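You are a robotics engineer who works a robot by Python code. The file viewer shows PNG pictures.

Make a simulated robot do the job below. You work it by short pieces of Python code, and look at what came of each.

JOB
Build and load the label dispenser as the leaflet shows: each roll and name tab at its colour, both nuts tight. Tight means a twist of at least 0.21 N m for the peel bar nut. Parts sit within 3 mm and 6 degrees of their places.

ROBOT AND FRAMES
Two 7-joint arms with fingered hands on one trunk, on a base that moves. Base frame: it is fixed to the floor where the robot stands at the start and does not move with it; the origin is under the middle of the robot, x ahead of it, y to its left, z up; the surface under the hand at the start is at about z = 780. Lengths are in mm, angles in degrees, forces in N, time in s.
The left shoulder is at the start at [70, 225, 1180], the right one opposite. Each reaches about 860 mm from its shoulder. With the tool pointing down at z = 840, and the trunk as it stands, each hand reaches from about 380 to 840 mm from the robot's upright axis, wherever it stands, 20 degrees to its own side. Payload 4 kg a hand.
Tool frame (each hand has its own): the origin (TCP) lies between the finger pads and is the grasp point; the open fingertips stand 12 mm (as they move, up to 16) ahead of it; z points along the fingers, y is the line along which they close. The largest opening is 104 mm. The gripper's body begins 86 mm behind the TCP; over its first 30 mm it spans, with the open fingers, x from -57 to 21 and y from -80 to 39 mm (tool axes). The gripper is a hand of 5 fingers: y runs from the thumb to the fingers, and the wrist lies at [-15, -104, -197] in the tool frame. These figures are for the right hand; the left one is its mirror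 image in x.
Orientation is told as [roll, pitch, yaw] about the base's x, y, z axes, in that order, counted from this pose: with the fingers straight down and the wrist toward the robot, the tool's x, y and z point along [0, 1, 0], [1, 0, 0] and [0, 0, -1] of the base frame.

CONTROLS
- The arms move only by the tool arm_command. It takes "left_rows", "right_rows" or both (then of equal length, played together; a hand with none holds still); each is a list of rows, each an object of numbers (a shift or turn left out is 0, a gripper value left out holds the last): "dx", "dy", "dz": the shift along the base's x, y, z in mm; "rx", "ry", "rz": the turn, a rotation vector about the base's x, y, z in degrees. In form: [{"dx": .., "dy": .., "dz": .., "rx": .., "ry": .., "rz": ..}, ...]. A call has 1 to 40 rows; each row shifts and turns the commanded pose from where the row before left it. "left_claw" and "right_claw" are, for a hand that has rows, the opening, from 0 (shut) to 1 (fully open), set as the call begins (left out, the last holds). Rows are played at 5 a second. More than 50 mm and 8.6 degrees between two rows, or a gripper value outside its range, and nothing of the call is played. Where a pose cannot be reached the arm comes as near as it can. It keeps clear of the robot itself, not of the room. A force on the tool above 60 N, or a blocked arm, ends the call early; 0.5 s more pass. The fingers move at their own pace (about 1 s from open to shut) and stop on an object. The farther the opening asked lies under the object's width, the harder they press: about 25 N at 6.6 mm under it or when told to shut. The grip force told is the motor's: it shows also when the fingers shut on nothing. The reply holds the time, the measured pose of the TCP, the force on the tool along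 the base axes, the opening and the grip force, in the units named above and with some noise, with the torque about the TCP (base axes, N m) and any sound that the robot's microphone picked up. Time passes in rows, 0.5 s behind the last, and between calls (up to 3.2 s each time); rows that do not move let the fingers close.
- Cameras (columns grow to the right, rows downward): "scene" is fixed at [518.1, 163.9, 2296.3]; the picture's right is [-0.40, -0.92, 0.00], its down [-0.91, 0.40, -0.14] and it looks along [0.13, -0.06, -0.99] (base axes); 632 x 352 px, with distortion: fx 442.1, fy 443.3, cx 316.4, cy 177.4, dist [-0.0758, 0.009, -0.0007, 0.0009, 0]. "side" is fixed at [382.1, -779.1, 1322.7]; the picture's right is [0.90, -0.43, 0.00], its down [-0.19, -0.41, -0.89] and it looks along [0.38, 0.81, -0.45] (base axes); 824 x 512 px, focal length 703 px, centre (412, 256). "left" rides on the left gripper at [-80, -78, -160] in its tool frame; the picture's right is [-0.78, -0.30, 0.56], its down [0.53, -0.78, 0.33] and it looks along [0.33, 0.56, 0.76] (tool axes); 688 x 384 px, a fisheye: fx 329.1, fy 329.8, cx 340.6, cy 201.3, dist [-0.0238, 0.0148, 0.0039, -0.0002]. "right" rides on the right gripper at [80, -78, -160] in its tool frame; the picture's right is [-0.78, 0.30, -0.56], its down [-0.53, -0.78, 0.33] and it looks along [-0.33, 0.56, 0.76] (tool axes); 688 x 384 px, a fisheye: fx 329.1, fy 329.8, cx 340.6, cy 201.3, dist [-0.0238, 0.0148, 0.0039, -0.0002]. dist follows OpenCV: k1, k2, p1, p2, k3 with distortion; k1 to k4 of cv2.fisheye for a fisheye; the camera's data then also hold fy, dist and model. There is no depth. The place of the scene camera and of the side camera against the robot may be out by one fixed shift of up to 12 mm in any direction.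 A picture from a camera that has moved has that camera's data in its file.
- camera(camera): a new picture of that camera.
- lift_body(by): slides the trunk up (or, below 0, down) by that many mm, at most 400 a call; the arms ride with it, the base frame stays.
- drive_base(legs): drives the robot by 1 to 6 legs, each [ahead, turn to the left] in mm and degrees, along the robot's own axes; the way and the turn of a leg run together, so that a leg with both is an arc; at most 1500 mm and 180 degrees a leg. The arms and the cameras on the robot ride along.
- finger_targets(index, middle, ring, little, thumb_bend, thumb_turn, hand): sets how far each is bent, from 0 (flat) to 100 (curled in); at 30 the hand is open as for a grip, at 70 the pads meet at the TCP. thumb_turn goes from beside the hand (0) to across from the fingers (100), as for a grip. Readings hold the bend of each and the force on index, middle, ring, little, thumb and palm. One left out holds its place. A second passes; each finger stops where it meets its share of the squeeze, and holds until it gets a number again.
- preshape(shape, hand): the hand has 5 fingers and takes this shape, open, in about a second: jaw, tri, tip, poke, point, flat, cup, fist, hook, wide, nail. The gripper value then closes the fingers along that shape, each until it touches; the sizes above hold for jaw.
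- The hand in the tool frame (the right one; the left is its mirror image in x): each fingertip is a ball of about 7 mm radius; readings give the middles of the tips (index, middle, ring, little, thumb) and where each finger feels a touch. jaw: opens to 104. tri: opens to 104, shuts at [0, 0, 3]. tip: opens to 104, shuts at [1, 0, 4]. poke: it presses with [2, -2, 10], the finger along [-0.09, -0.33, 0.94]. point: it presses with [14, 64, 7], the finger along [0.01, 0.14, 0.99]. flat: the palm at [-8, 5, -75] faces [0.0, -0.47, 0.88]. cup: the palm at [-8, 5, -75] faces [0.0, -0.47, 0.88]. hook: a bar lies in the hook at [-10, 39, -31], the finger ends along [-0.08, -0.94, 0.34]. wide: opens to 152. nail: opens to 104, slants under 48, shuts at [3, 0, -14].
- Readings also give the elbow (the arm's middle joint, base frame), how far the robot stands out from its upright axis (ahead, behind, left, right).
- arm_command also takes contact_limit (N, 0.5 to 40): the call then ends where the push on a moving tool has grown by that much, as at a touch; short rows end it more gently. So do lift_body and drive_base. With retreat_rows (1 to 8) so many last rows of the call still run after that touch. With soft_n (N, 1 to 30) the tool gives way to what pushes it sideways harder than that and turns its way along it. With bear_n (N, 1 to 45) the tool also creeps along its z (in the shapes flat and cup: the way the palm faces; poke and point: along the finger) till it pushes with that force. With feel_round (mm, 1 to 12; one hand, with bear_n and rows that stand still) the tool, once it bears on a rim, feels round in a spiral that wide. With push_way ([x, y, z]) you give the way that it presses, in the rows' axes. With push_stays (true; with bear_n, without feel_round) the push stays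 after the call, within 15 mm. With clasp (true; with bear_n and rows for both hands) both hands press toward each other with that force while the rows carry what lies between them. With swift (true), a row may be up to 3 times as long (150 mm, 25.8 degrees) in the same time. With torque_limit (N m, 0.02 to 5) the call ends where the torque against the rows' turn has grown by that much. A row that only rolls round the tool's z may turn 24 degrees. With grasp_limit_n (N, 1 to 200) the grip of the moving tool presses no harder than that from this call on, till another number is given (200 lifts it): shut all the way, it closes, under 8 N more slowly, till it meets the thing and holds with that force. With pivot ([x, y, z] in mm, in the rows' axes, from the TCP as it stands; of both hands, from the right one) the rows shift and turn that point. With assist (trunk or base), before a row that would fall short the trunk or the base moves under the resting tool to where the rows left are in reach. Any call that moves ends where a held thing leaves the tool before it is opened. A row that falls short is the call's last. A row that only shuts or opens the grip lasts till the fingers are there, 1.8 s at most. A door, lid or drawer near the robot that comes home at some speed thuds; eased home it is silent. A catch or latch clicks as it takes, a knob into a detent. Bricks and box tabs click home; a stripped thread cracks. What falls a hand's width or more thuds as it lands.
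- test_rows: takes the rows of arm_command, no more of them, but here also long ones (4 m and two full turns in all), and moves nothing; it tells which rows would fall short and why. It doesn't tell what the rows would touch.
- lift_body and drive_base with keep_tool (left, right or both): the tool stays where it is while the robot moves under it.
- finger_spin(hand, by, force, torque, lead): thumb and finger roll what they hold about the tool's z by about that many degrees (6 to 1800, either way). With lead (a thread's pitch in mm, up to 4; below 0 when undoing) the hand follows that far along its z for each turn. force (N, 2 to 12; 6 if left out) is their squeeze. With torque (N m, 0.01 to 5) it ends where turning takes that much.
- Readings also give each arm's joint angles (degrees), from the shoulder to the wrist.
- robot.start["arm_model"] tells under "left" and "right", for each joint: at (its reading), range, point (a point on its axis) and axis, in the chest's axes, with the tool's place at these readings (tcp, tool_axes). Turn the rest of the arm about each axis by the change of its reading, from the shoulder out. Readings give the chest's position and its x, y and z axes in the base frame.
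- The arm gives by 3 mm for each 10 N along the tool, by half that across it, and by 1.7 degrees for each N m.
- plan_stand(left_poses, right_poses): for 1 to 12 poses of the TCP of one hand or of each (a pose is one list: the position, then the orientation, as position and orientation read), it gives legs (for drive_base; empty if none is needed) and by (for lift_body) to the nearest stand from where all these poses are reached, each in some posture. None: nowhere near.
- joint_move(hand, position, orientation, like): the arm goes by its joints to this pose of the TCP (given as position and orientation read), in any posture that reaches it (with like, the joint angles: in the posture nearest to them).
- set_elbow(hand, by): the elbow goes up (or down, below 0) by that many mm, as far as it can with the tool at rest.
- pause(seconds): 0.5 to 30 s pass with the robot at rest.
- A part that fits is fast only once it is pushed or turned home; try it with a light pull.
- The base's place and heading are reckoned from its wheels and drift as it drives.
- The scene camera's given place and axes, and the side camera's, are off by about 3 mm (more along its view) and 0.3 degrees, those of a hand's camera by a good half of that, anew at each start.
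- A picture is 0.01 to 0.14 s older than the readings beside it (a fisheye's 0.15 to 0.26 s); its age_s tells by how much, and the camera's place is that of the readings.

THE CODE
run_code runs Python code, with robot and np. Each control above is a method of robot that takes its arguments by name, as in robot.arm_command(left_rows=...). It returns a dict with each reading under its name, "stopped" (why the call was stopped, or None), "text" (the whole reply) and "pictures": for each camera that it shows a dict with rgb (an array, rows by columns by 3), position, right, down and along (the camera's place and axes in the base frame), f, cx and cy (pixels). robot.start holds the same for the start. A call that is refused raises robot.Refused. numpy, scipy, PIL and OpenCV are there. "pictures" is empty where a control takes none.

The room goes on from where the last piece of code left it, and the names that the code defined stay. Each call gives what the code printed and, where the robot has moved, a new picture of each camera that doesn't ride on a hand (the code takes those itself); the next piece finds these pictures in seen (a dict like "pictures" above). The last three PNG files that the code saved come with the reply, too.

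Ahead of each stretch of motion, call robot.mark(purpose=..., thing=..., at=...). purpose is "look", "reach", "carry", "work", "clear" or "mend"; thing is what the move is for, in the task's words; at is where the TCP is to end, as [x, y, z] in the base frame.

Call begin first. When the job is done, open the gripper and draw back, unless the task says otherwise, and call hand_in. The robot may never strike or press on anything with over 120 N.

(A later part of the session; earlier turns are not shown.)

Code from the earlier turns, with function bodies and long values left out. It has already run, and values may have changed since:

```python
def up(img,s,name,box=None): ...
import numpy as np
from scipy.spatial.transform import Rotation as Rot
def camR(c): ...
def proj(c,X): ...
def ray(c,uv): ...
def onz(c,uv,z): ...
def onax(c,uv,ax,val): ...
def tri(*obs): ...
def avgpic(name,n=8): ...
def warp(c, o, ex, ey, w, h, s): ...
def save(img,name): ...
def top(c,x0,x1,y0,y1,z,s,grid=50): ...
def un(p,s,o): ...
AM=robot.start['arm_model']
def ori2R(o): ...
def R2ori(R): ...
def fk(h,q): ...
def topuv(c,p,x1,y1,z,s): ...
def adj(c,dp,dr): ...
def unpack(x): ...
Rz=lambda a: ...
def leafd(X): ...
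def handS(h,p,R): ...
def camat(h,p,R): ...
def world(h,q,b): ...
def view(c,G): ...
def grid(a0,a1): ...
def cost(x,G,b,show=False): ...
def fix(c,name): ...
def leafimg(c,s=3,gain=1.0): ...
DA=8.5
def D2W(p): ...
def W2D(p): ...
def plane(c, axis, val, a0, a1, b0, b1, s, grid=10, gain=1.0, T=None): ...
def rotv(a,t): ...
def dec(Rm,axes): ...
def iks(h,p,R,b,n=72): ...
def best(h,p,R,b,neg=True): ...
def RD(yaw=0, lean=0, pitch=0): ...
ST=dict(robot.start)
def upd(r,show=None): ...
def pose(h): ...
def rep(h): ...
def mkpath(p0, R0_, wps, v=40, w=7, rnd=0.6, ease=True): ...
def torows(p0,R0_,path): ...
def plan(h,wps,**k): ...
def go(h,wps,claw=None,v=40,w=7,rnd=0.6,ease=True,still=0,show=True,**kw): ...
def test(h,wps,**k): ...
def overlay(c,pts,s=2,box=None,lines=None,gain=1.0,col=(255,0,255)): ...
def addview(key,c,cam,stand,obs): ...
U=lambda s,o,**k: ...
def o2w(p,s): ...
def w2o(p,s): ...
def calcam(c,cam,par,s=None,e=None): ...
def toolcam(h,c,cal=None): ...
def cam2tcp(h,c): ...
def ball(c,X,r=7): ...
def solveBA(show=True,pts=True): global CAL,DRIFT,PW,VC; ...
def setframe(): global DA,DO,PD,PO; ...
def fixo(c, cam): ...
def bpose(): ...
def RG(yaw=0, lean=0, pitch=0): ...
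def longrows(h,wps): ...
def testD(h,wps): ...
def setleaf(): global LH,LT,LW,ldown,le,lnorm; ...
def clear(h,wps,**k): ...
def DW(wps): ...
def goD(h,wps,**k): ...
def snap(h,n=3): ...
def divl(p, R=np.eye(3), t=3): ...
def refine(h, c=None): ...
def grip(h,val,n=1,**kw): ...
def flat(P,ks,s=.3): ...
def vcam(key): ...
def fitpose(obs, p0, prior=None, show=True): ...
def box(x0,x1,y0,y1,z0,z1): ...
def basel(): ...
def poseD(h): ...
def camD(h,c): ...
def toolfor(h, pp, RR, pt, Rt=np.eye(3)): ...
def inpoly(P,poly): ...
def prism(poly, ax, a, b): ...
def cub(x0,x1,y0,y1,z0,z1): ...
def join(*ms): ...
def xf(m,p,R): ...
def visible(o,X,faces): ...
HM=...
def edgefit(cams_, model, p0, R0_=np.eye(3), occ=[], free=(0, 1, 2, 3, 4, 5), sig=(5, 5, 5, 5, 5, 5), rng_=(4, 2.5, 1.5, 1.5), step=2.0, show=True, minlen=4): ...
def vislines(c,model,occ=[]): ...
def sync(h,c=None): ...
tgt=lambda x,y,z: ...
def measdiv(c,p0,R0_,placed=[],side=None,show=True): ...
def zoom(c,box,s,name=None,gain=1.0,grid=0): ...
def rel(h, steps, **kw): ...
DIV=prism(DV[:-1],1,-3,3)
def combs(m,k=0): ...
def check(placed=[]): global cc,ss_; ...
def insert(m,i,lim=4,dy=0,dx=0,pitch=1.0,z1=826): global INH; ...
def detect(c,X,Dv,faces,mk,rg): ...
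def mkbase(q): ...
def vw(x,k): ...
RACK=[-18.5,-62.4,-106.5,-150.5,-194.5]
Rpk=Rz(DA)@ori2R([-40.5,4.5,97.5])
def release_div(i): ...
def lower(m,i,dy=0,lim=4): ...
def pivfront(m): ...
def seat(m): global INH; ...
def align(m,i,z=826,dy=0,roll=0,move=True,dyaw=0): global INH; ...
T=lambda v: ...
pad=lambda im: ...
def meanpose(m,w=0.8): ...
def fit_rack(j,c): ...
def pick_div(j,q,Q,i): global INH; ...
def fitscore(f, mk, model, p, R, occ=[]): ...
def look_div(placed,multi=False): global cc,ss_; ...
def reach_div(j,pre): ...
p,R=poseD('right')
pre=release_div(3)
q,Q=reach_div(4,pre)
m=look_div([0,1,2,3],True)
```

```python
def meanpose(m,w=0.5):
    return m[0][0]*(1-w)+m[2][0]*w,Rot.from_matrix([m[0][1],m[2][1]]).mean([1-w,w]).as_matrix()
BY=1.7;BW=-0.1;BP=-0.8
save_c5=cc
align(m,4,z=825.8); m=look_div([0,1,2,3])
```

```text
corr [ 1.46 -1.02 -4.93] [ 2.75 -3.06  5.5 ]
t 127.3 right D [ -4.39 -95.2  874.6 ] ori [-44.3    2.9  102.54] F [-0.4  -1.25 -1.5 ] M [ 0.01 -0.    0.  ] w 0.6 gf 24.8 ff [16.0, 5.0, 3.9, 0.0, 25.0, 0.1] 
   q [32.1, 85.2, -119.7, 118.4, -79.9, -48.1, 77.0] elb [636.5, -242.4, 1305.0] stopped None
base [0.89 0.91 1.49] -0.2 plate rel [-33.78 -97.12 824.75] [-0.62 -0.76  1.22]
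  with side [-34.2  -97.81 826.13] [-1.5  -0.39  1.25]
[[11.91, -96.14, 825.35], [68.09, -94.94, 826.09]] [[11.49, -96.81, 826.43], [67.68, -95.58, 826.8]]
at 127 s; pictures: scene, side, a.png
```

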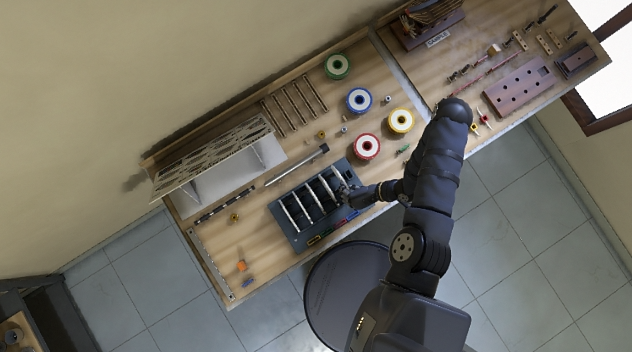

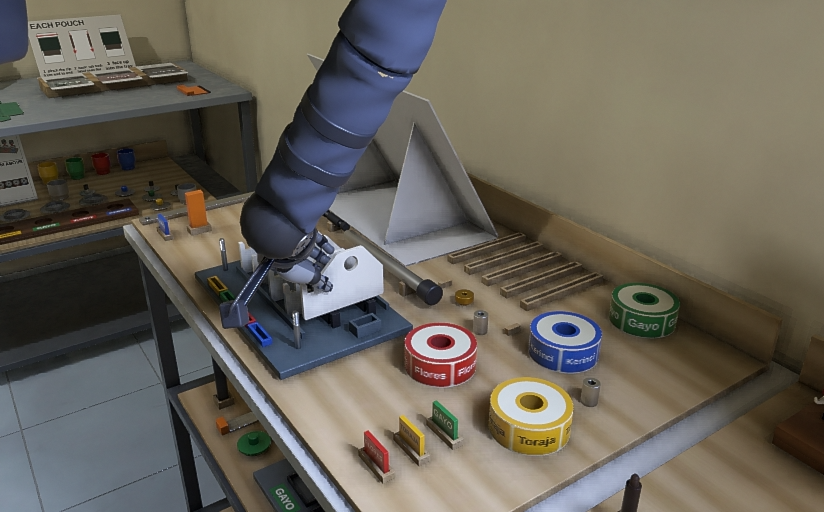

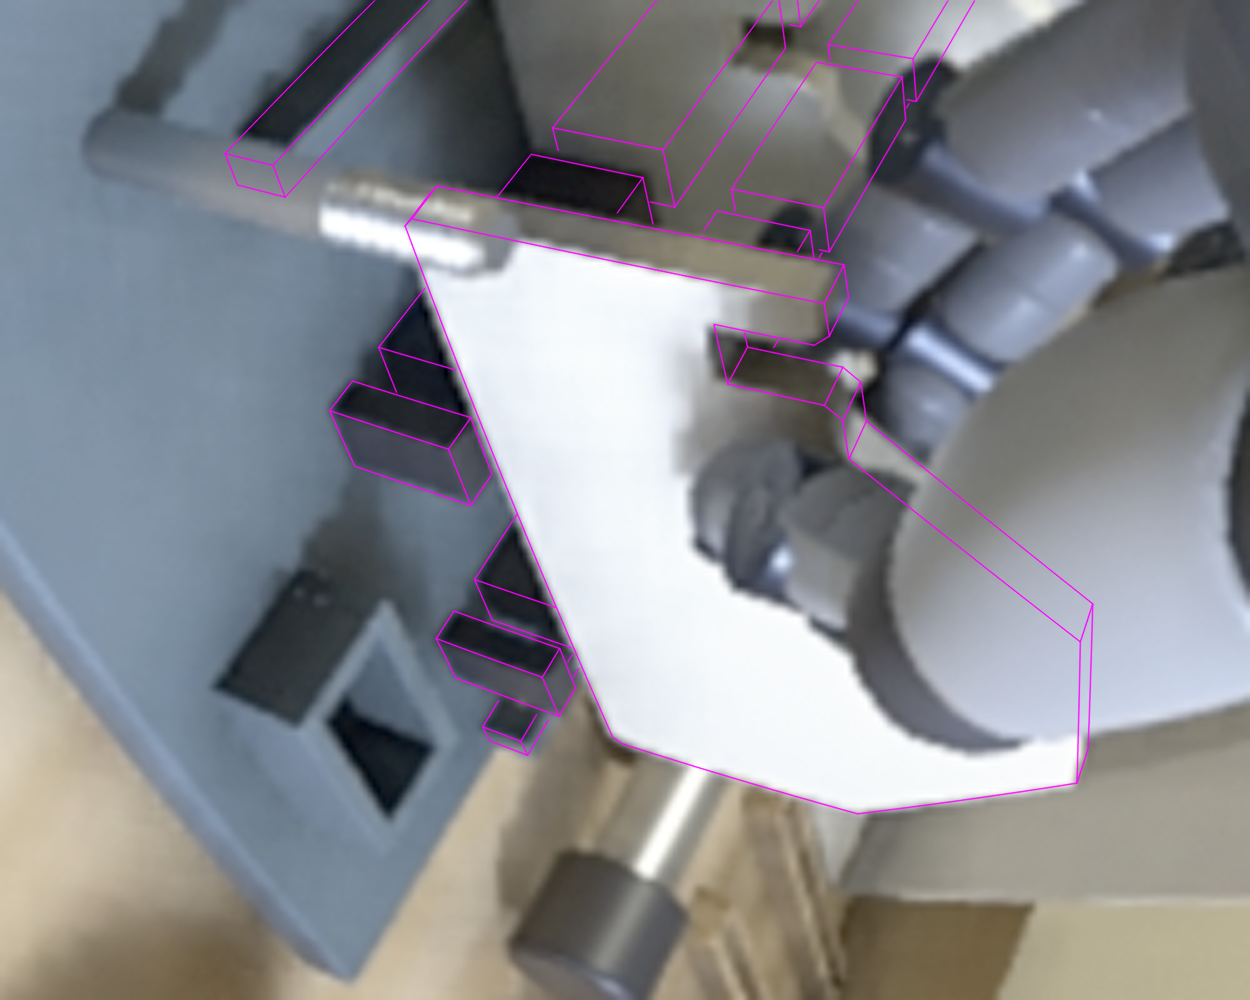

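```python
r=rel('right',[(-0.6,0.7,-0.2,0.4,-0.1,-0.7)]*2+[(0,0.14,0)]*8+[(0,0,0)],bear_n=1.5,push_way=[0,0,-1],pivot=pivfront(m))
m=look_div([0,1,2,3])
```

```text
t 129.7 right D [ -4.5  -94.57 869.9 ] ori [-44.6    2.5  101.44] F [0.4  0.65 0.7 ] M [-0.   -0.03 -0.02] w 0.0 gf 24.8 ff [15.2, 5.0, 4.3, 0.0, 24.5, 0.1] 
   q [31.4, 83.7, -119.8, 117.9, -78.8, -50.2, 76.6] elb [641.0, -237.0, 1299.9] stopped None
base [-0.12  0.55 -0.22] -0.05 plate rel [-32.88 -94.15 820.43] [ 0.13 -2.33  0.68]
  with side [-33.47 -94.82 821.39] [-0.44 -1.99  0.76]
[[12.78, -93.61, 822.29], [68.93, -92.94, 824.57]] [[12.2, -94.21, 822.98], [68.36, -93.46, 824.94]]
at 130 s; pictures: scene, side, a.png
```

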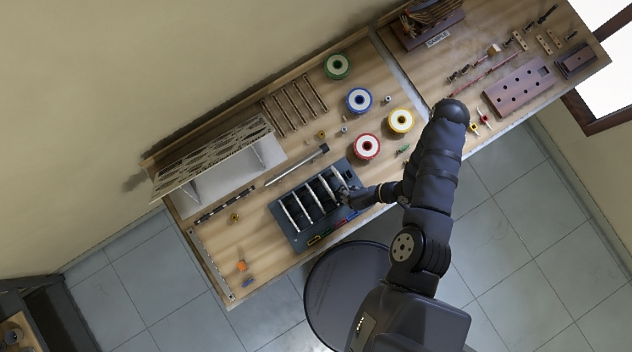

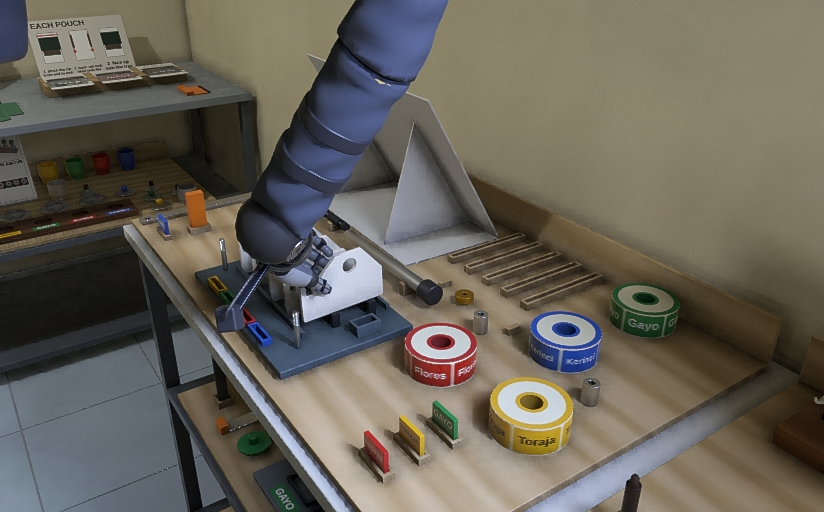

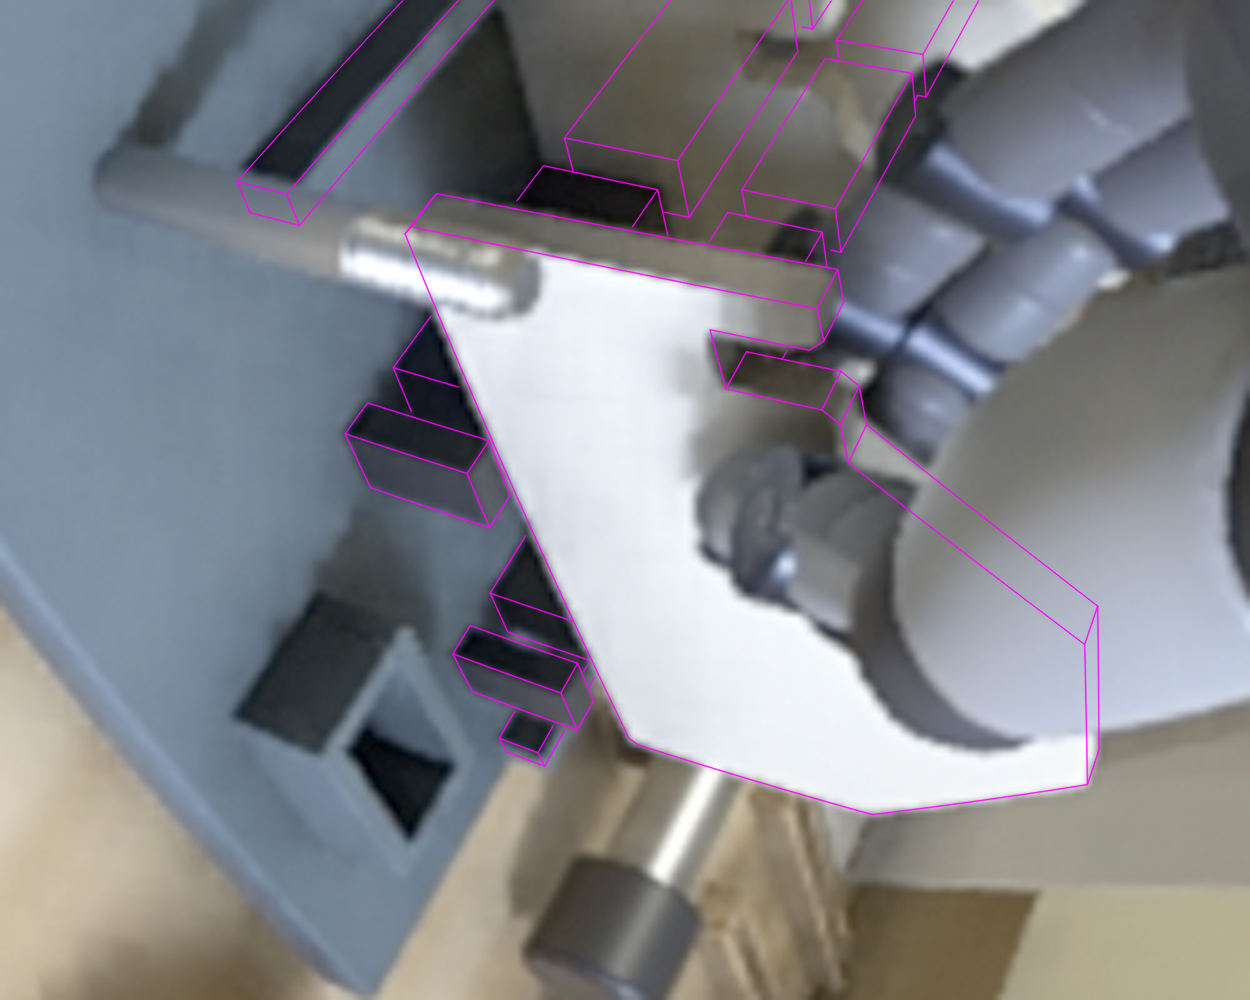

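```python
r=rel('right',[(-0.3,-0.08,0,0,0.2,-0.25)]*5+[(0,0,0)]*2,bear_n=1.5,push_way=[0,0,-1],pivot=pivfront(m))
m=look_div([0,1,2,3])
```

```text
t 131.3 right D [ -6.14 -94.72 870.6 ] ori [-43.7    2.1  100.04] F [-0.6  0.7  1. ] M [ 0.03 -0.12  0.  ] w 0.1 gf 24.9 ff [14.8, 6.2, 3.8, 0.2, 25.2, 0.1] 
   q [31.3, 83.6, -119.5, 118.1, -77.7, -50.2, 77.5] elb [636.0, -236.8, 1295.1] stopped None
base [ 0.96  1.97 -0.63] -0.15 plate rel [-33.42 -94.8  820.8 ] [-0.11 -2.17  1.05]
  with side [-33.75 -95.17 821.44] [-0.56 -1.97  1.03]
[[12.24, -93.96, 822.53], [68.39, -92.93, 824.66]] [[11.92, -94.34, 823.01], [68.07, -93.32, 824.93]]
at 131 s; pictures: scene, side, a.png
```

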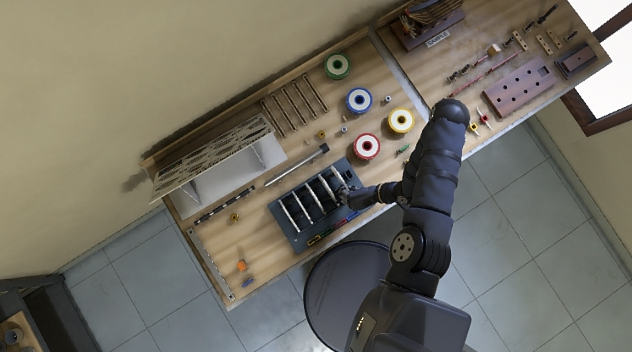

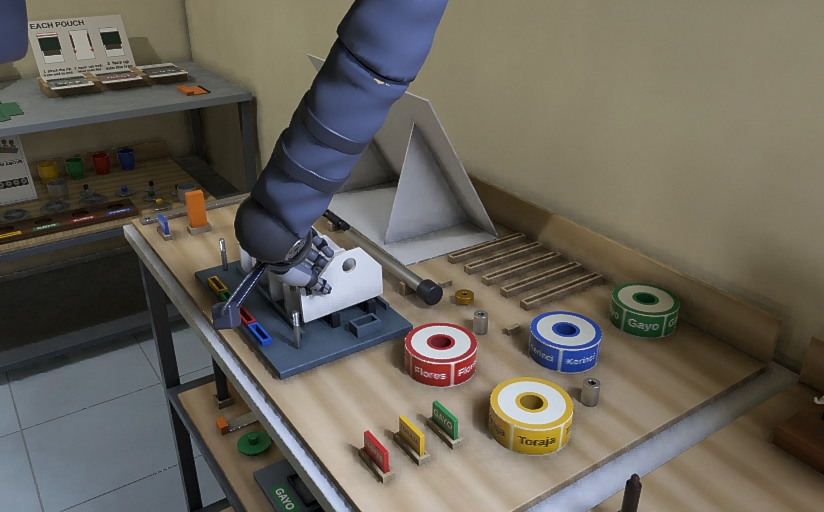

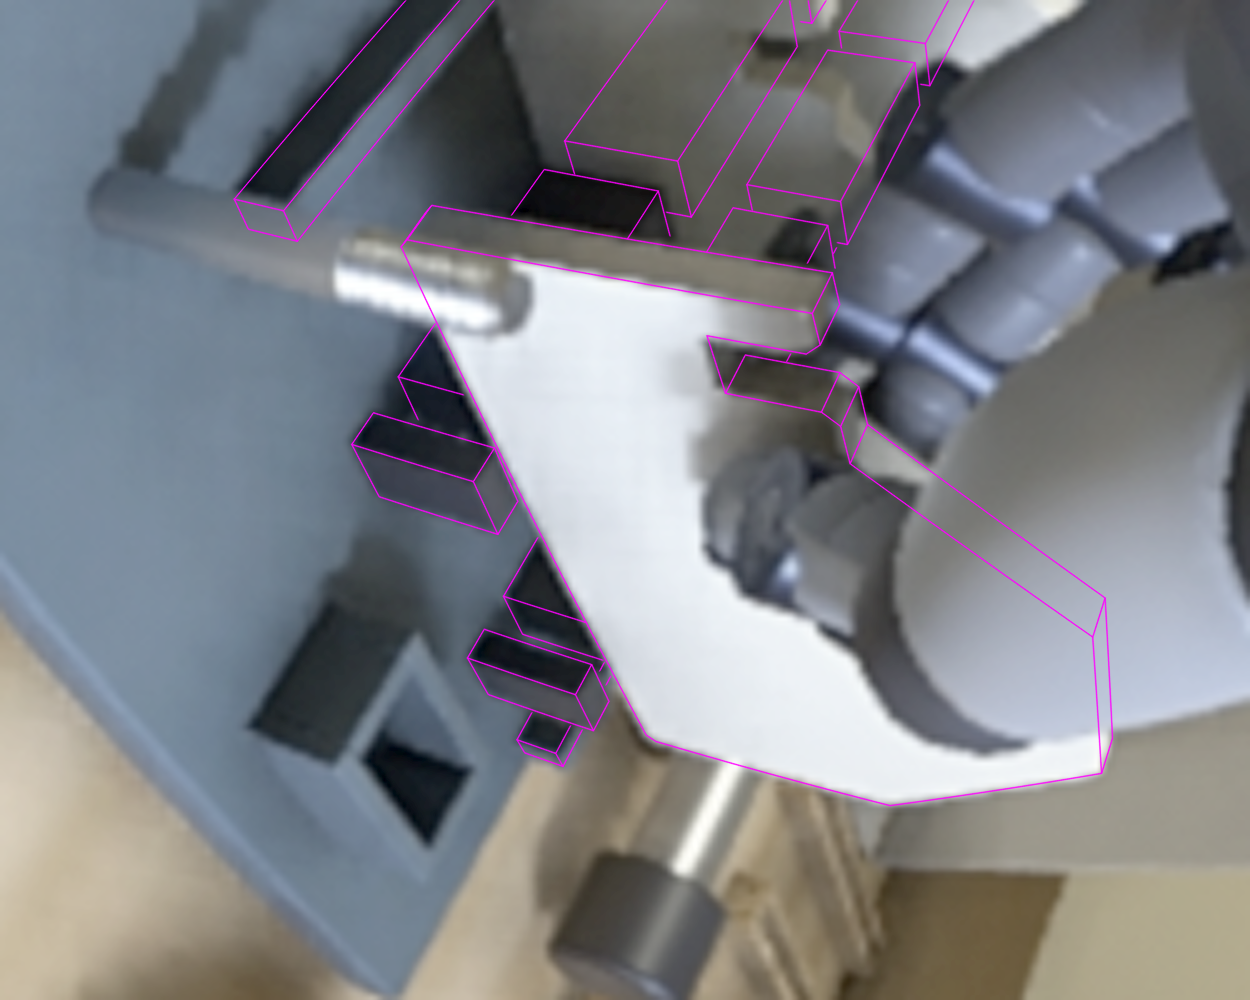

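```python
r=rel('right',[(0,-0.05,0,0,-0.15,-0.35)]*5+[(0,0,0)]*2,bear_n=1.0,push_way=[0,0,-1],pivot=pivfront(m))
m=look_div([0,1,2,3])
```

```text
t 133.1 right D [ -6.24 -94.71 870.2 ] ori [-44.     2.2   98.34] F [-1.36 -0.29 -0.9 ] M [-0.03  0.03  0.02] w 0.2 gf 25.2 ff [14.3, 5.9, 3.9, 0.1, 24.5, 0.0] 
   q [30.8, 82.9, -119.4, 118.6, -75.3, -52.2, 76.0] elb [639.8, -237.8, 1293.7] stopped None
base [ 2.15  1.77 -0.67] -0.18 plate rel [-33.45 -92.7  821.46] [-0.05 -1.24 -1.2 ]
  with side [-33.68 -92.93 821.88] [-0.31 -1.09 -1.2 ]
[[12.23, -93.66, 822.44], [68.41, -94.83, 823.65]] [[12.0, -93.88, 822.75], [68.18, -95.06, 823.83]]
at 133 s; pictures: scene, side, a.png
```

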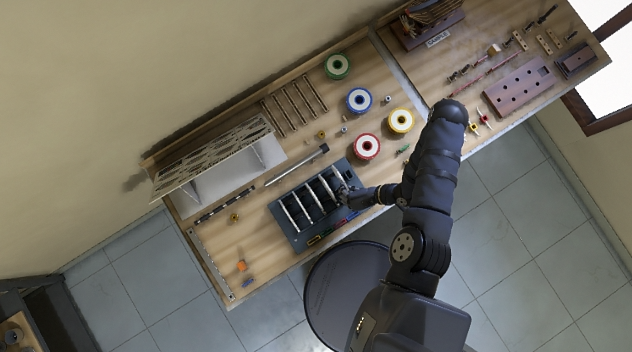

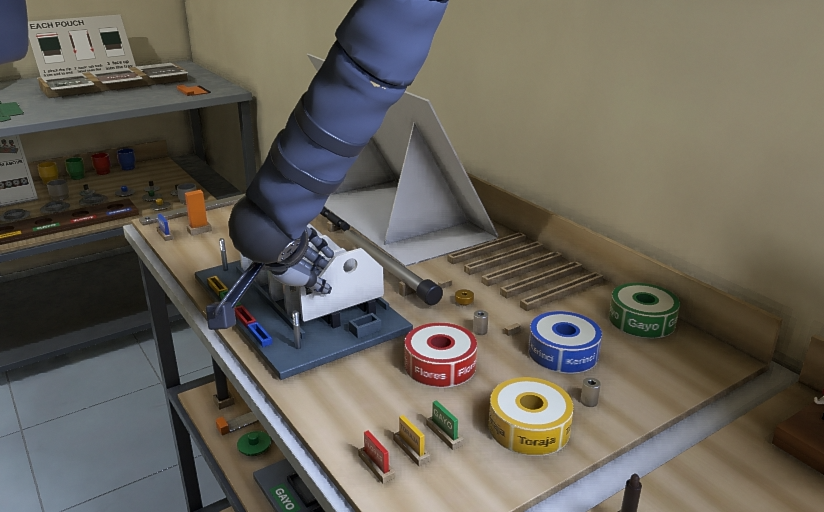

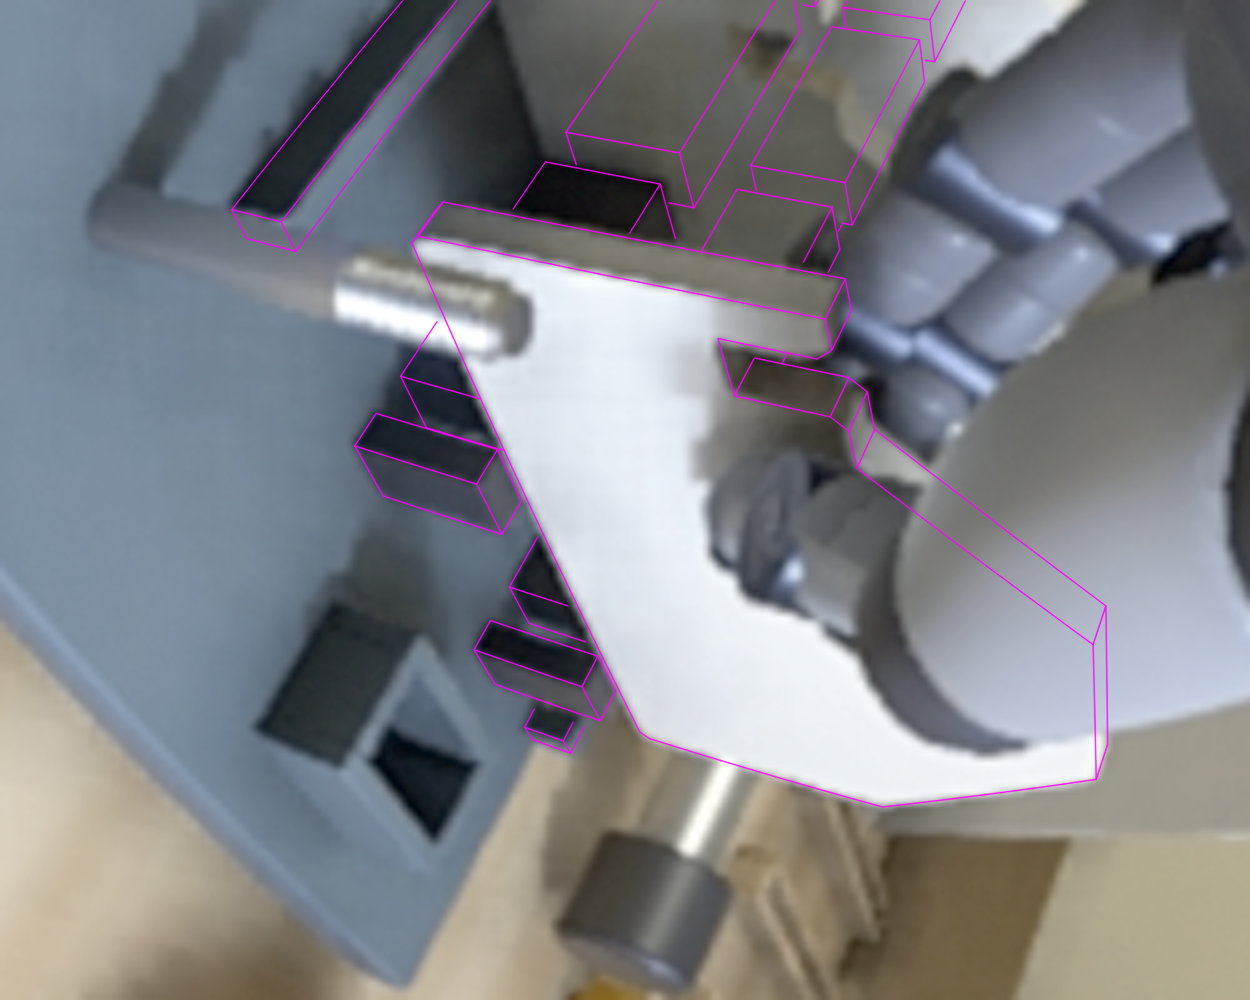

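```python
seat(m); m=look_div([0,1,2,3])
```

```text
t 135.8 right D [ -8.16 -93.4  848.4 ] ori [-43.9    2.2   99.04] F [ 0.48 -0.18 -1.5 ] M [-0.03  0.04 -0.04] w 0.1 gf 25.1 ff [14.5, 5.3, 3.8, 0.0, 24.3, 0.0] 
   q [29.2, 79.3, -119.2, 114.6, -76.1, -53.4, 77.5] elb [640.3, -227.6, 1273.9] stopped stopped in row 11 (right hand): the force on the tool changed by as much as was asked; the commanded pose now lies on the row's line, as far along as the tool got
meanF [ 0.1  -0.73 -0.49]
base [ 0.14 -0.17  1.36] -0.11 plate rel [-35.39 -94.29 801.49] [-2.05 -0.44 -0.45]
  with side [-35.42 -94.44 801.6 ] [-2.26 -0.59 -0.48]
[[10.3, -94.64, 801.85], [66.5, -95.08, 802.29]] [[10.28, -94.82, 802.08], [66.47, -95.28, 802.67]]
at 136 s; pictures: scene, side, a.png
```

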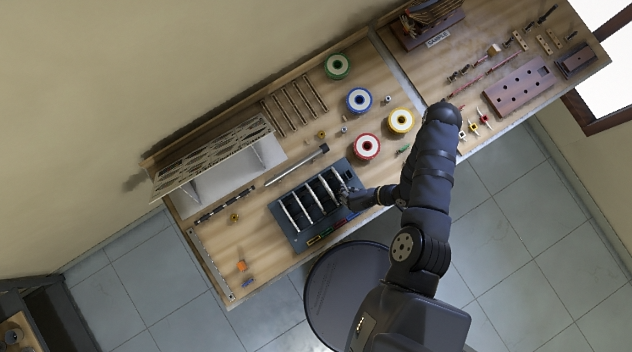

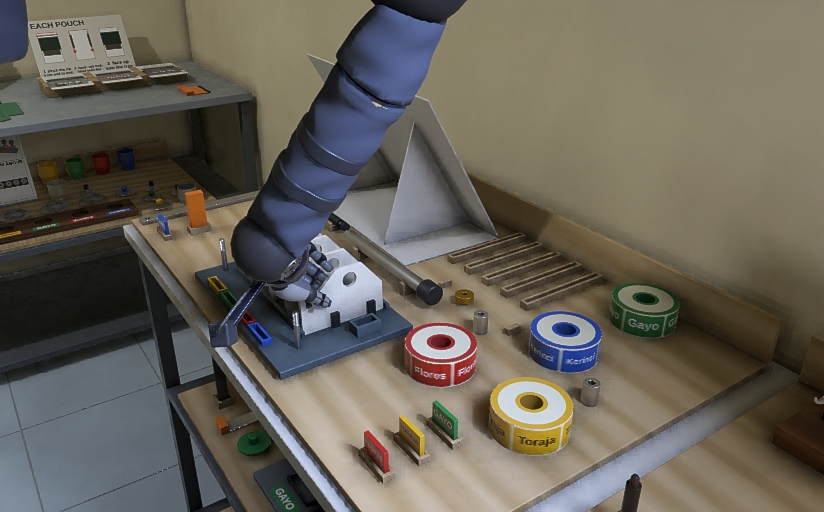

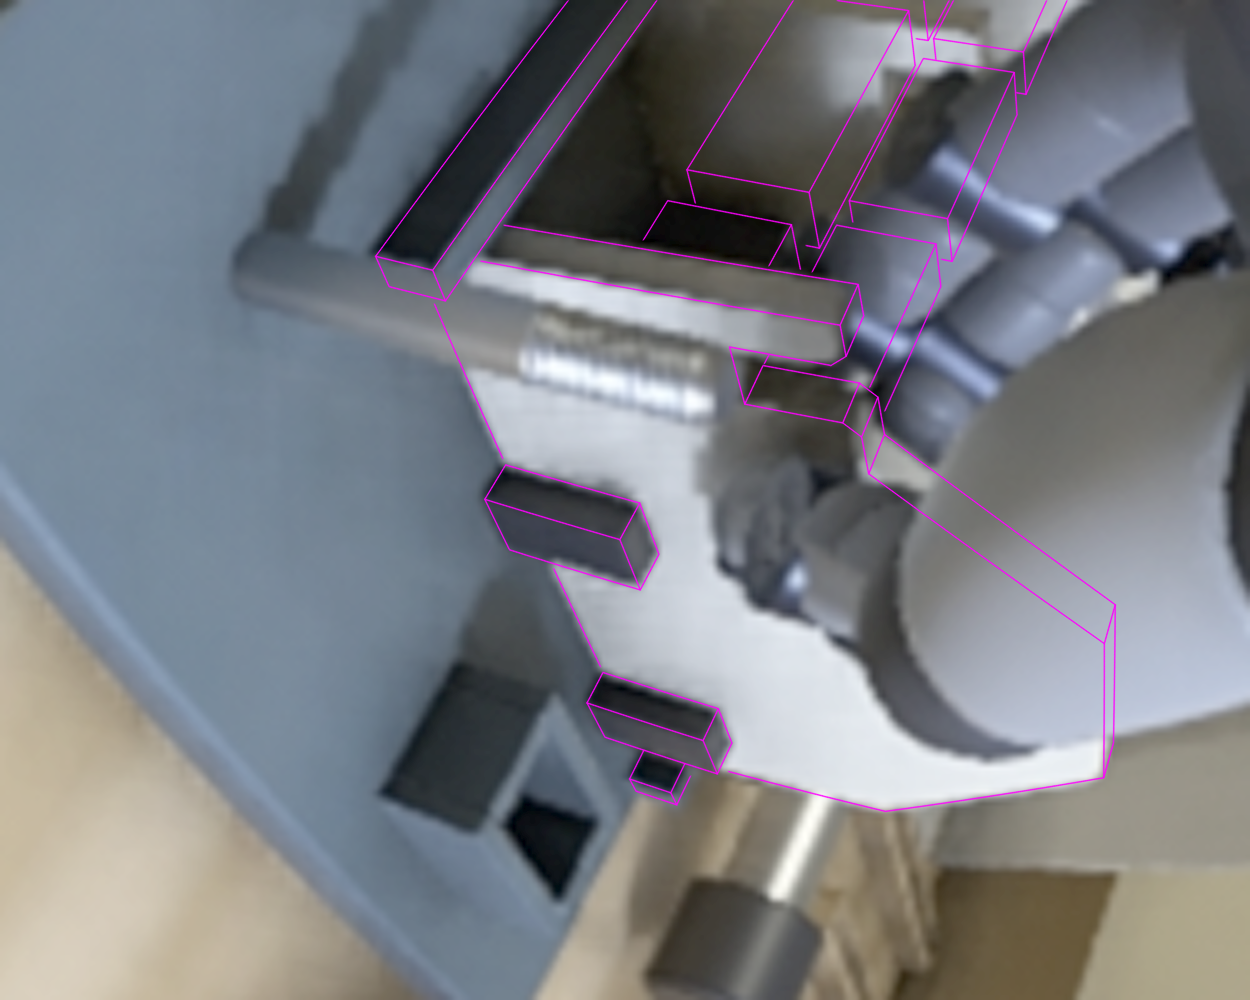

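```python
c_div5=cc;m_div5=m
print(DIV[0][0][:, [0,2]].round(1).tolist())
ROLL=dict(blue=(236,-305),red=(85,-239),green=(384.5,-311),yellow=(97.5,-391))
BAY=dict(yellow=86.5,green=34.5,red=-17.5,blue=-69.5)
b=bpose();print(b)
for zc in [1349,1290,1230,1170]:
    bb=b[:3]+[zc];print('chest',zc)
    for k,(x,y) in ROLL.items():
        print('  pick',k,[(yw,int(best('right',D2W([x,y,820]),RG(yw,45),bb,neg=False)[0])) for yw in range(-120,31,15)])
    for k,y in BAY.items():
        r=best('right',D2W([38,y+9,866]),RG(0,-45),bb,neg=False);print('  place',k,int(r[0]),int(r[1]),None if r[2] is None else r[2].round(0),None if r[3] is None else W2D(r[3]).round(0))
```

```text
[[1.5, 0.0], [0.0, 1.5], [0.0, 54.0], [5.0, 54.0], [7.0, 52.0], [7.0, 40.0], [17.0, 40.0], [17.0, 52.0], [19.0, 54.0], [26.0, 54.0], [54.0, 82.0], [93.0, 82.0], [124.0, 45.0], [124.0, 1.5], [122.5, 0.0]]
[175.9, 74.2, np.float64(46.559979070291604), 1347.3]
chest 1349
  pick blue [(-120, 34), (-105, 31), (-90, 37), (-75, 42), (-60, 43), (-45, 49), (-30, 55), (-15, 38), (0, -99), (15, -99), (30, -99)]
  pick red [(-120, 25), (-105, 27), (-90, 27), (-75, 30), (-60, 35), (-45, 35), (-30, 46), (-15, 55), (0, 55), (15, 55), (30, 46)]
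  pick green [(-120, -99), (-105, -99), (-90, 30), (-75, 35), (-60, 30), (-45, -99), (-30, -99), (-15, -99), (0, -99), (15, -99), (30, -99)]
  pick yellow [(-120, 41), (-105, 43), (-90, 46), (-75, 49), (-60, 52), (-45, 51), (-30, 49), (-15, 42), (0, -99), (15, -99), (30, -99)]
  place yellow 15 488 [   2.   -7.  -19.   88.  119.  100. -145.] [-235.  -37. 1023.]
  place green 17 456 [ -5.  -5. -14.  96. -62. -95.  31.] [-262.  -69. 1021.]
  place red 21 428 [-11.  -1. -11. 103. -59. -92.  29.] [-275. -110. 1022.]
  place blue 25 405 [-17.   2.  -6. 109. -55. -89.  28.] [-289. -148. 1028.]
chest 1290
  pick blue [(-120, 32), (-105, 36), (-90, 41), (-75, 42), (-60, 40), (-45, 42), (-30, 61), (-15, 56), (0, 36), (15, -99), (30, -99)]
  pick red [(-120, 22), (-105, 26), (-90, 27), (-75, 27), (-60, 31), (-45, 31), (-30, 42), (-15, 50), (0, 46), (15, 51), (30, 52)]
  pick green [(-120, 30), (-105, 41), (-90, 48), (-75, 54), (-60, 51), (-45, 41), (-30, 30), (-15, -99), (0, -99), (15, -99), (30, -99)]
  pick yellow [(-120, 36), (-105, 39), (-90, 41), (-75, 44), (-60, 27), (-45, 48), (-30, 47), (-15, 43), (0, 40), (15, 29), (30, -99)]
  place yellow 12 450 [  82.   16. -133.   98. -114.  102.  -64.] [  63.   43. 1232.]
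  place green 14 415 [ -5.  -9. -12. 106. -66. -97.  20.] [-273.  -53.  964.]
  place red 17 384 [-11.  -5.  -9. 114. -63. -95.  18.] [-286.  -93.  964.]
  place blue 21 358 [-17.  -2.  -4. 119. -58. -92.  17.] [-300. -131.  969.]
chest 1230
  pick blue [(-120, 27), (-105, 29), (-90, 42), (-75, 39), (-60, 37), (-45, 45), (-30, 51), (-15, 50), (0, 53), (15, 30), (30, -99)]
  pick red [(-120, 15), (-105, 20), (-90, 27), (-75, 26), (-60, 23), (-45, 30), (-30, 31), (-15, 39), (0, 48), (15, 49), (30, 48)]
  pick green [(-120, 40), (-105, 46), (-90, 53), (-75, 59), (-60, 60), (-45, 56), (-30, 41), (-15, -99), (0, -99), (15, -99), (30, -99)]
  pick yellow [(-120, 34), (-105, 30), (-90, 30), (-75, 34), (-60, 39), (-45, 46), (-30, 36), (-15, 37), (0, 32), (15, 31), (30, 19)]
  place yellow 10 416 [  94.   15. -137.  106.   75. -101.  118.] [  65.   50. 1237.]
  place green 9 378 [  93.   23. -138.  115.   69. -103.  121.] [  83.    5. 1231.]
  place red 7 344 [  92.   32. -139.  122.   62. -106.  122.] [  95.  -46. 1223.]
  place blue 5 314 [  90.   42. -141.  128.   53. -108.  121.] [  97. -105. 1215.]
chest 1170
  pick blue [(-120, 22), (-105, 23), (-90, 30), (-75, 31), (-60, 36), (-45, 40), (-30, 41), (-15, 44), (0, 49), (15, 39), (30, 24)]
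  pick red [(-120, 7), (-105, 7), (-90, 19), (-75, 25), (-60, 30), (-45, 30), (-30, 30), (-15, 31), (0, 38), (15, 40), (30, 42)]
  pick green [(-120, 39), (-105, 34), (-90, 38), (-75, 54), (-60, 52), (-45, 53), (-30, 54), (-15, 31), (0, -99), (15, -99), (30, -99)]
  pick yellow [(-120, 30), (-105, 30), (-90, 30), (-75, 30), (-60, 31), (-45, 39), (-30, 42), (-15, 40), (0, 34), (15, 28), (30, 20)]
  place yellow 11 389 [ 103.   16. -135.  112.   81. -102.  116.] [  64.   40. 1229.]
  place green 10 348 [ 103.   24. -137.  121.   75. -104.  119.] [  82.   -5. 1224.]
  place red 7 310 [ 102.   34. -139.  129.   69. -107.  121.] [  93.  -57. 1215.]
  place blue 4 277 [ 102.   44. -143.  136.   60. -109.  120.] [  95. -116. 1207.]
at 136 s; pictures: none, as the robot has not moved
```

```python
for zc in [1349,1290,1240,1200]:
    bb=b[:3]+[zc];print('chest',zc)
    for k,(x,y) in ROLL.items():
        print('  pick',k,[(yw,int(best('right',D2W([x,y,811]),RG(yw,-48),bb)[0])) for yw in range(15,106,10)])
    for k,y in BAY.items():
        r=best('right',D2W([38,y,869]),RG(0,39),bb);r2=best('right',D2W([38,y,940]),RG(0,39),bb);print('  place',k,int(r[0]),int(r2[0]),int(r[1]),None if r[2] is None else r[2].round(0),None if r[3] is None else W2D(r[3]).round(0))
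sd=fixo(avgpic('side',8),'side');print(W2D(sd['position']))
def circ(c,r,n=36,R=np.eye(3)): 
    t=np.linspace(0,2*np.pi,n+1);return np.c_[r*np.cos(t),r*np.sin(t),0*t]@R.T+c
L=[]
for k,(x,y) in ROLL.items(): L+=[D2W(circ([x,y,827.5],45.5)),D2W(circ([x,y,790.5],45.5)),D2W(circ([x,y,827.5],11))]
save(overlay(sd,None,3.6,(345,270,695,495),L),'a.png')
```

```text
chest 1349
  pick blue [(15, 59), (25, 63), (35, 66), (45, 67), (55, 61), (65, 48), (75, 35), (85, 27), (95, 20), (105, 9)]
  pick red [(15, 36), (25, 40), (35, 42), (45, 43), (55, 45), (65, 48), (75, 52), (85, 55), (95, 56), (105, 50)]
  pick green [(15, 30), (25, 30), (35, 31), (45, 30), (55, 19), (65, -99), (75, -99), (85, -99), (95, -99), (105, -99)]
  pick yellow [(15, 48), (25, 50), (35, 49), (45, 50), (55, 49), (65, 44), (75, 40), (85, 35), (95, 32), (105, 27)]
  place yellow 30 30 377 [-11.  58. -44. 115. -30. -42. 141.] [ -85. -321. 1162.]
  place green 30 29 375 [-30.  58. -26. 116. -34. -33. 140.] [-126. -356. 1181.]
  place red 27 26 380 [-39.   7.  24. 115.  50. -34.  15.] [-355. -246. 1083.]
  place blue 25 25 391 [-40.   5.  33. 112.  64. -39.   1.] [-365. -245. 1088.]
chest 1290
  pick blue [(15, 54), (25, 53), (35, 54), (45, 54), (55, 59), (65, 51), (75, 39), (85, 29), (95, 23), (105, 19)]
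  pick red [(15, 30), (25, 30), (35, 30), (45, 31), (55, 33), (65, 36), (75, 27), (85, 40), (95, 47), (105, 32)]
  pick green [(15, 47), (25, 51), (35, 52), (45, 50), (55, 45), (65, 36), (75, 17), (85, -99), (95, -99), (105, -99)]
  pick yellow [(15, 41), (25, 28), (35, 45), (45, 28), (55, 29), (65, 45), (75, 42), (85, 39), (95, 36), (105, 32)]
  place yellow 30 30 326 [-11.  65. -43. 126. -22. -48. 138.] [ -64. -333. 1139.]
  place green 29 30 323 [-34.  68. -23. 127. -28. -40. 142.] [ -92. -367. 1172.]
  place red 26 27 329 [-40.   5.  28. 125.  46. -44.  21.] [-363. -244. 1027.]
  place blue 25 24 342 [-41.   3.  39. 123.  60. -48.   8.] [-375. -240. 1031.]
chest 1240
  pick blue [(15, 46), (25, 43), (35, 45), (45, 47), (55, 50), (65, 51), (75, 45), (85, 37), (95, 27), (105, 18)]
  pick red [(15, 29), (25, 30), (35, 24), (45, 29), (55, 30), (65, 30), (75, 31), (85, 36), (95, 41), (105, 47)]
  pick green [(15, 59), (25, 62), (35, 62), (45, 61), (55, 57), (65, 50), (75, 35), (85, 18), (95, -99), (105, -99)]
  pick yellow [(15, 33), (25, 34), (35, 36), (45, 40), (55, 45), (65, 44), (75, 41), (85, 38), (95, 33), (105, 14)]
  place yellow 30 -99 284 [ -8.  72. -42. 135. -16. -53. 138.] [ -45. -338. 1125.]
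  place green 30 -99 281 [-36.   8.  21. 135.  30. -52.  39.] [-339. -242.  965.]
  place red 27 -99 288 [-39.   4.  33. 134.  45. -53.  26.] [-363. -238.  974.]
  place blue 25 28 303 [-39.   2.  44. 131.  58. -57.  14.] [-374. -234.  976.]
chest 1200
  pick blue [(15, 40), (25, 39), (35, 39), (45, 41), (55, 44), (65, 45), (75, 39), (85, 38), (95, 34), (105, 24)]
  pick red [(15, 25), (25, 28), (35, 30), (45, 30), (55, 30), (65, 30), (75, 30), (85, 30), (95, 35), (105, 41)]
  pick green [(15, 66), (25, 69), (35, 65), (45, 62), (55, 62), (65, 58), (75, 45), (85, 30), (95, -99), (105, -99)]
  pick yellow [(15, 30), (25, 30), (35, 30), (45, 34), (55, 39), (65, 42), (75, 40), (85, 37), (95, 36), (105, 31)]
  place yellow 30 -99 254 [ -2.  78. -45. 141. -11. -56. 139.] [ -28. -339. 1119.]
  place green 25 -99 250 [-41.  25.  19. 141.  25. -51.  62.] [-285. -316.  962.]
  place red 21 -99 257 [-44.  15.  33. 140.  43. -52.  41.] [-337. -297.  962.]
  place blue 22 -99 274 [-43.   8.  45. 137.  59. -57.  24.] [-365. -270.  954.]
[-362.12 -829.03 1322.76]
at 136 s; pictures: a.png
```

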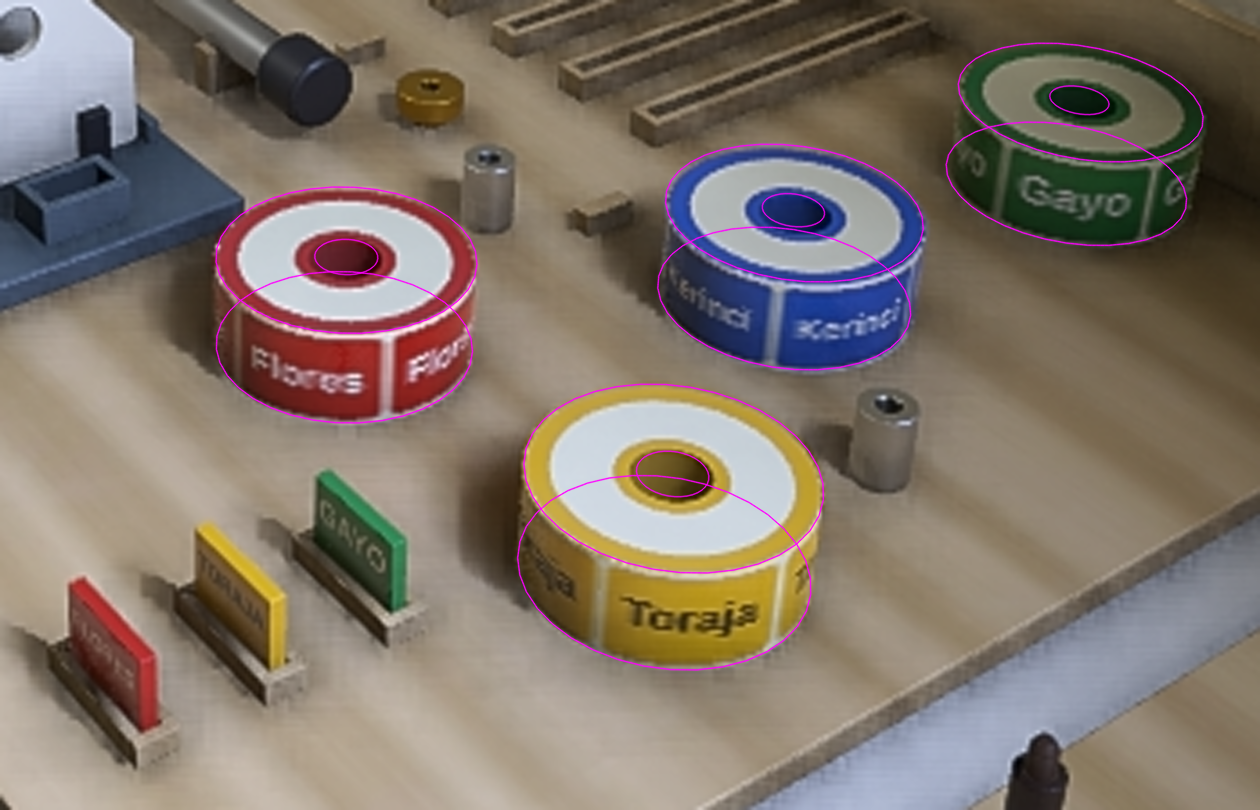

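```python
LP,LQ=-48,39
pre=release_div(4)
goD('right',[pre[0],(pre[1][0]+[0,0,10],None)],rnd=0.4,show=False)
Ry_=RG(28,LP);x,y=ROLL['yellow']
robot.mark(purpose='reach',thing='yellow roll',at=D2W([x,y,811]).round().tolist())
ap=lambda R:(lambda v:v/np.linalg.norm(v))((Rz(-DA)@R)[:,2]*[1,1,0])
wp=[(np.array([x,y,931])-ap(Ry_)*20,Ry_)]
t=test('right',DW(wp))
if 'every row is in reach' in t['text']:
    goD('right',wp,claw=1.0)
    upd(robot.lift_body(by=-60),'right');print(ST['chest position'])
    cy=sync('right',snap('right',5));f=fixo(cy,'right')
    save(overlay(f,None,1.9,None,[D2W(circ([x,y,827.5],r_)) for r_ in (45,12)]+[D2W(circ([x,y,790.5],45))]),'a.png')
```

```text
t 137.7 right D [ -8.1 -93.  848.6] ori [-43.9    2.3   99.04] F [ 0.43  0.14 -0.1 ] M [-0.02  0.03  0.04] w 17.9 gf 0.0 ff [0.0, 0.0, 0.0, 0.0, 0.0, 0.2] 
   q [29.3, 79.3, -119.2, 114.5, -76.2, -53.4, 77.6] elb [640.3, -227.6, 1273.9] stopped None
  tips [[6.3, 14.5, 3.7], [-11.2, 15.2, 4.5], [-27.0, 16.1, 0.0], [-42.7, 17.2, -11.7], [-0.6, -17.6, 3.4]]
every row is in reach
right fingertips at the last pose, as now bent (base frame): [[759.0, -248.0, 924.0], [766.0, -257.0, 936.0], [771.0, -262.0, 951.0], [774.0, -262.0, 970.0], [735.0, -269.0, 929.0]]
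t 141.8 right D [  88.85 -373.58  931.7 ] ori [-47.8   -0.3   27.94] F [ 0.09  0.59 -0.4 ] M [-0.03  0.02 -0.01] w 96.2 gf 0.0 ff [0.0, 0.1, 0.0, 0.0, 0.1, 0.1] 
   q [33.3, 100.7, -118.7, 114.2, -33.3, -67.0, 104.0] elb [601.9, -277.2, 1379.4] stopped None
t 143.2 right D [  88.5  -373.22  871.4 ] ori [-47.9   -0.3   28.04] F [-0.17  0.23 -0.1 ] M [ 0.    0.01 -0.03] w 96.2 gf 0.1 ff [0.0, 0.0, 0.0, 0.0, 0.0, 0.1] 
   q [34.2, 100.5, -119.5, 114.0, -33.4, -67.0, 103.8] elb [602.5, -275.5, 1315.9] stopped None
[176.8, 75.1, 1288.4]
at 144 s; pictures: scene, side, a.png
```

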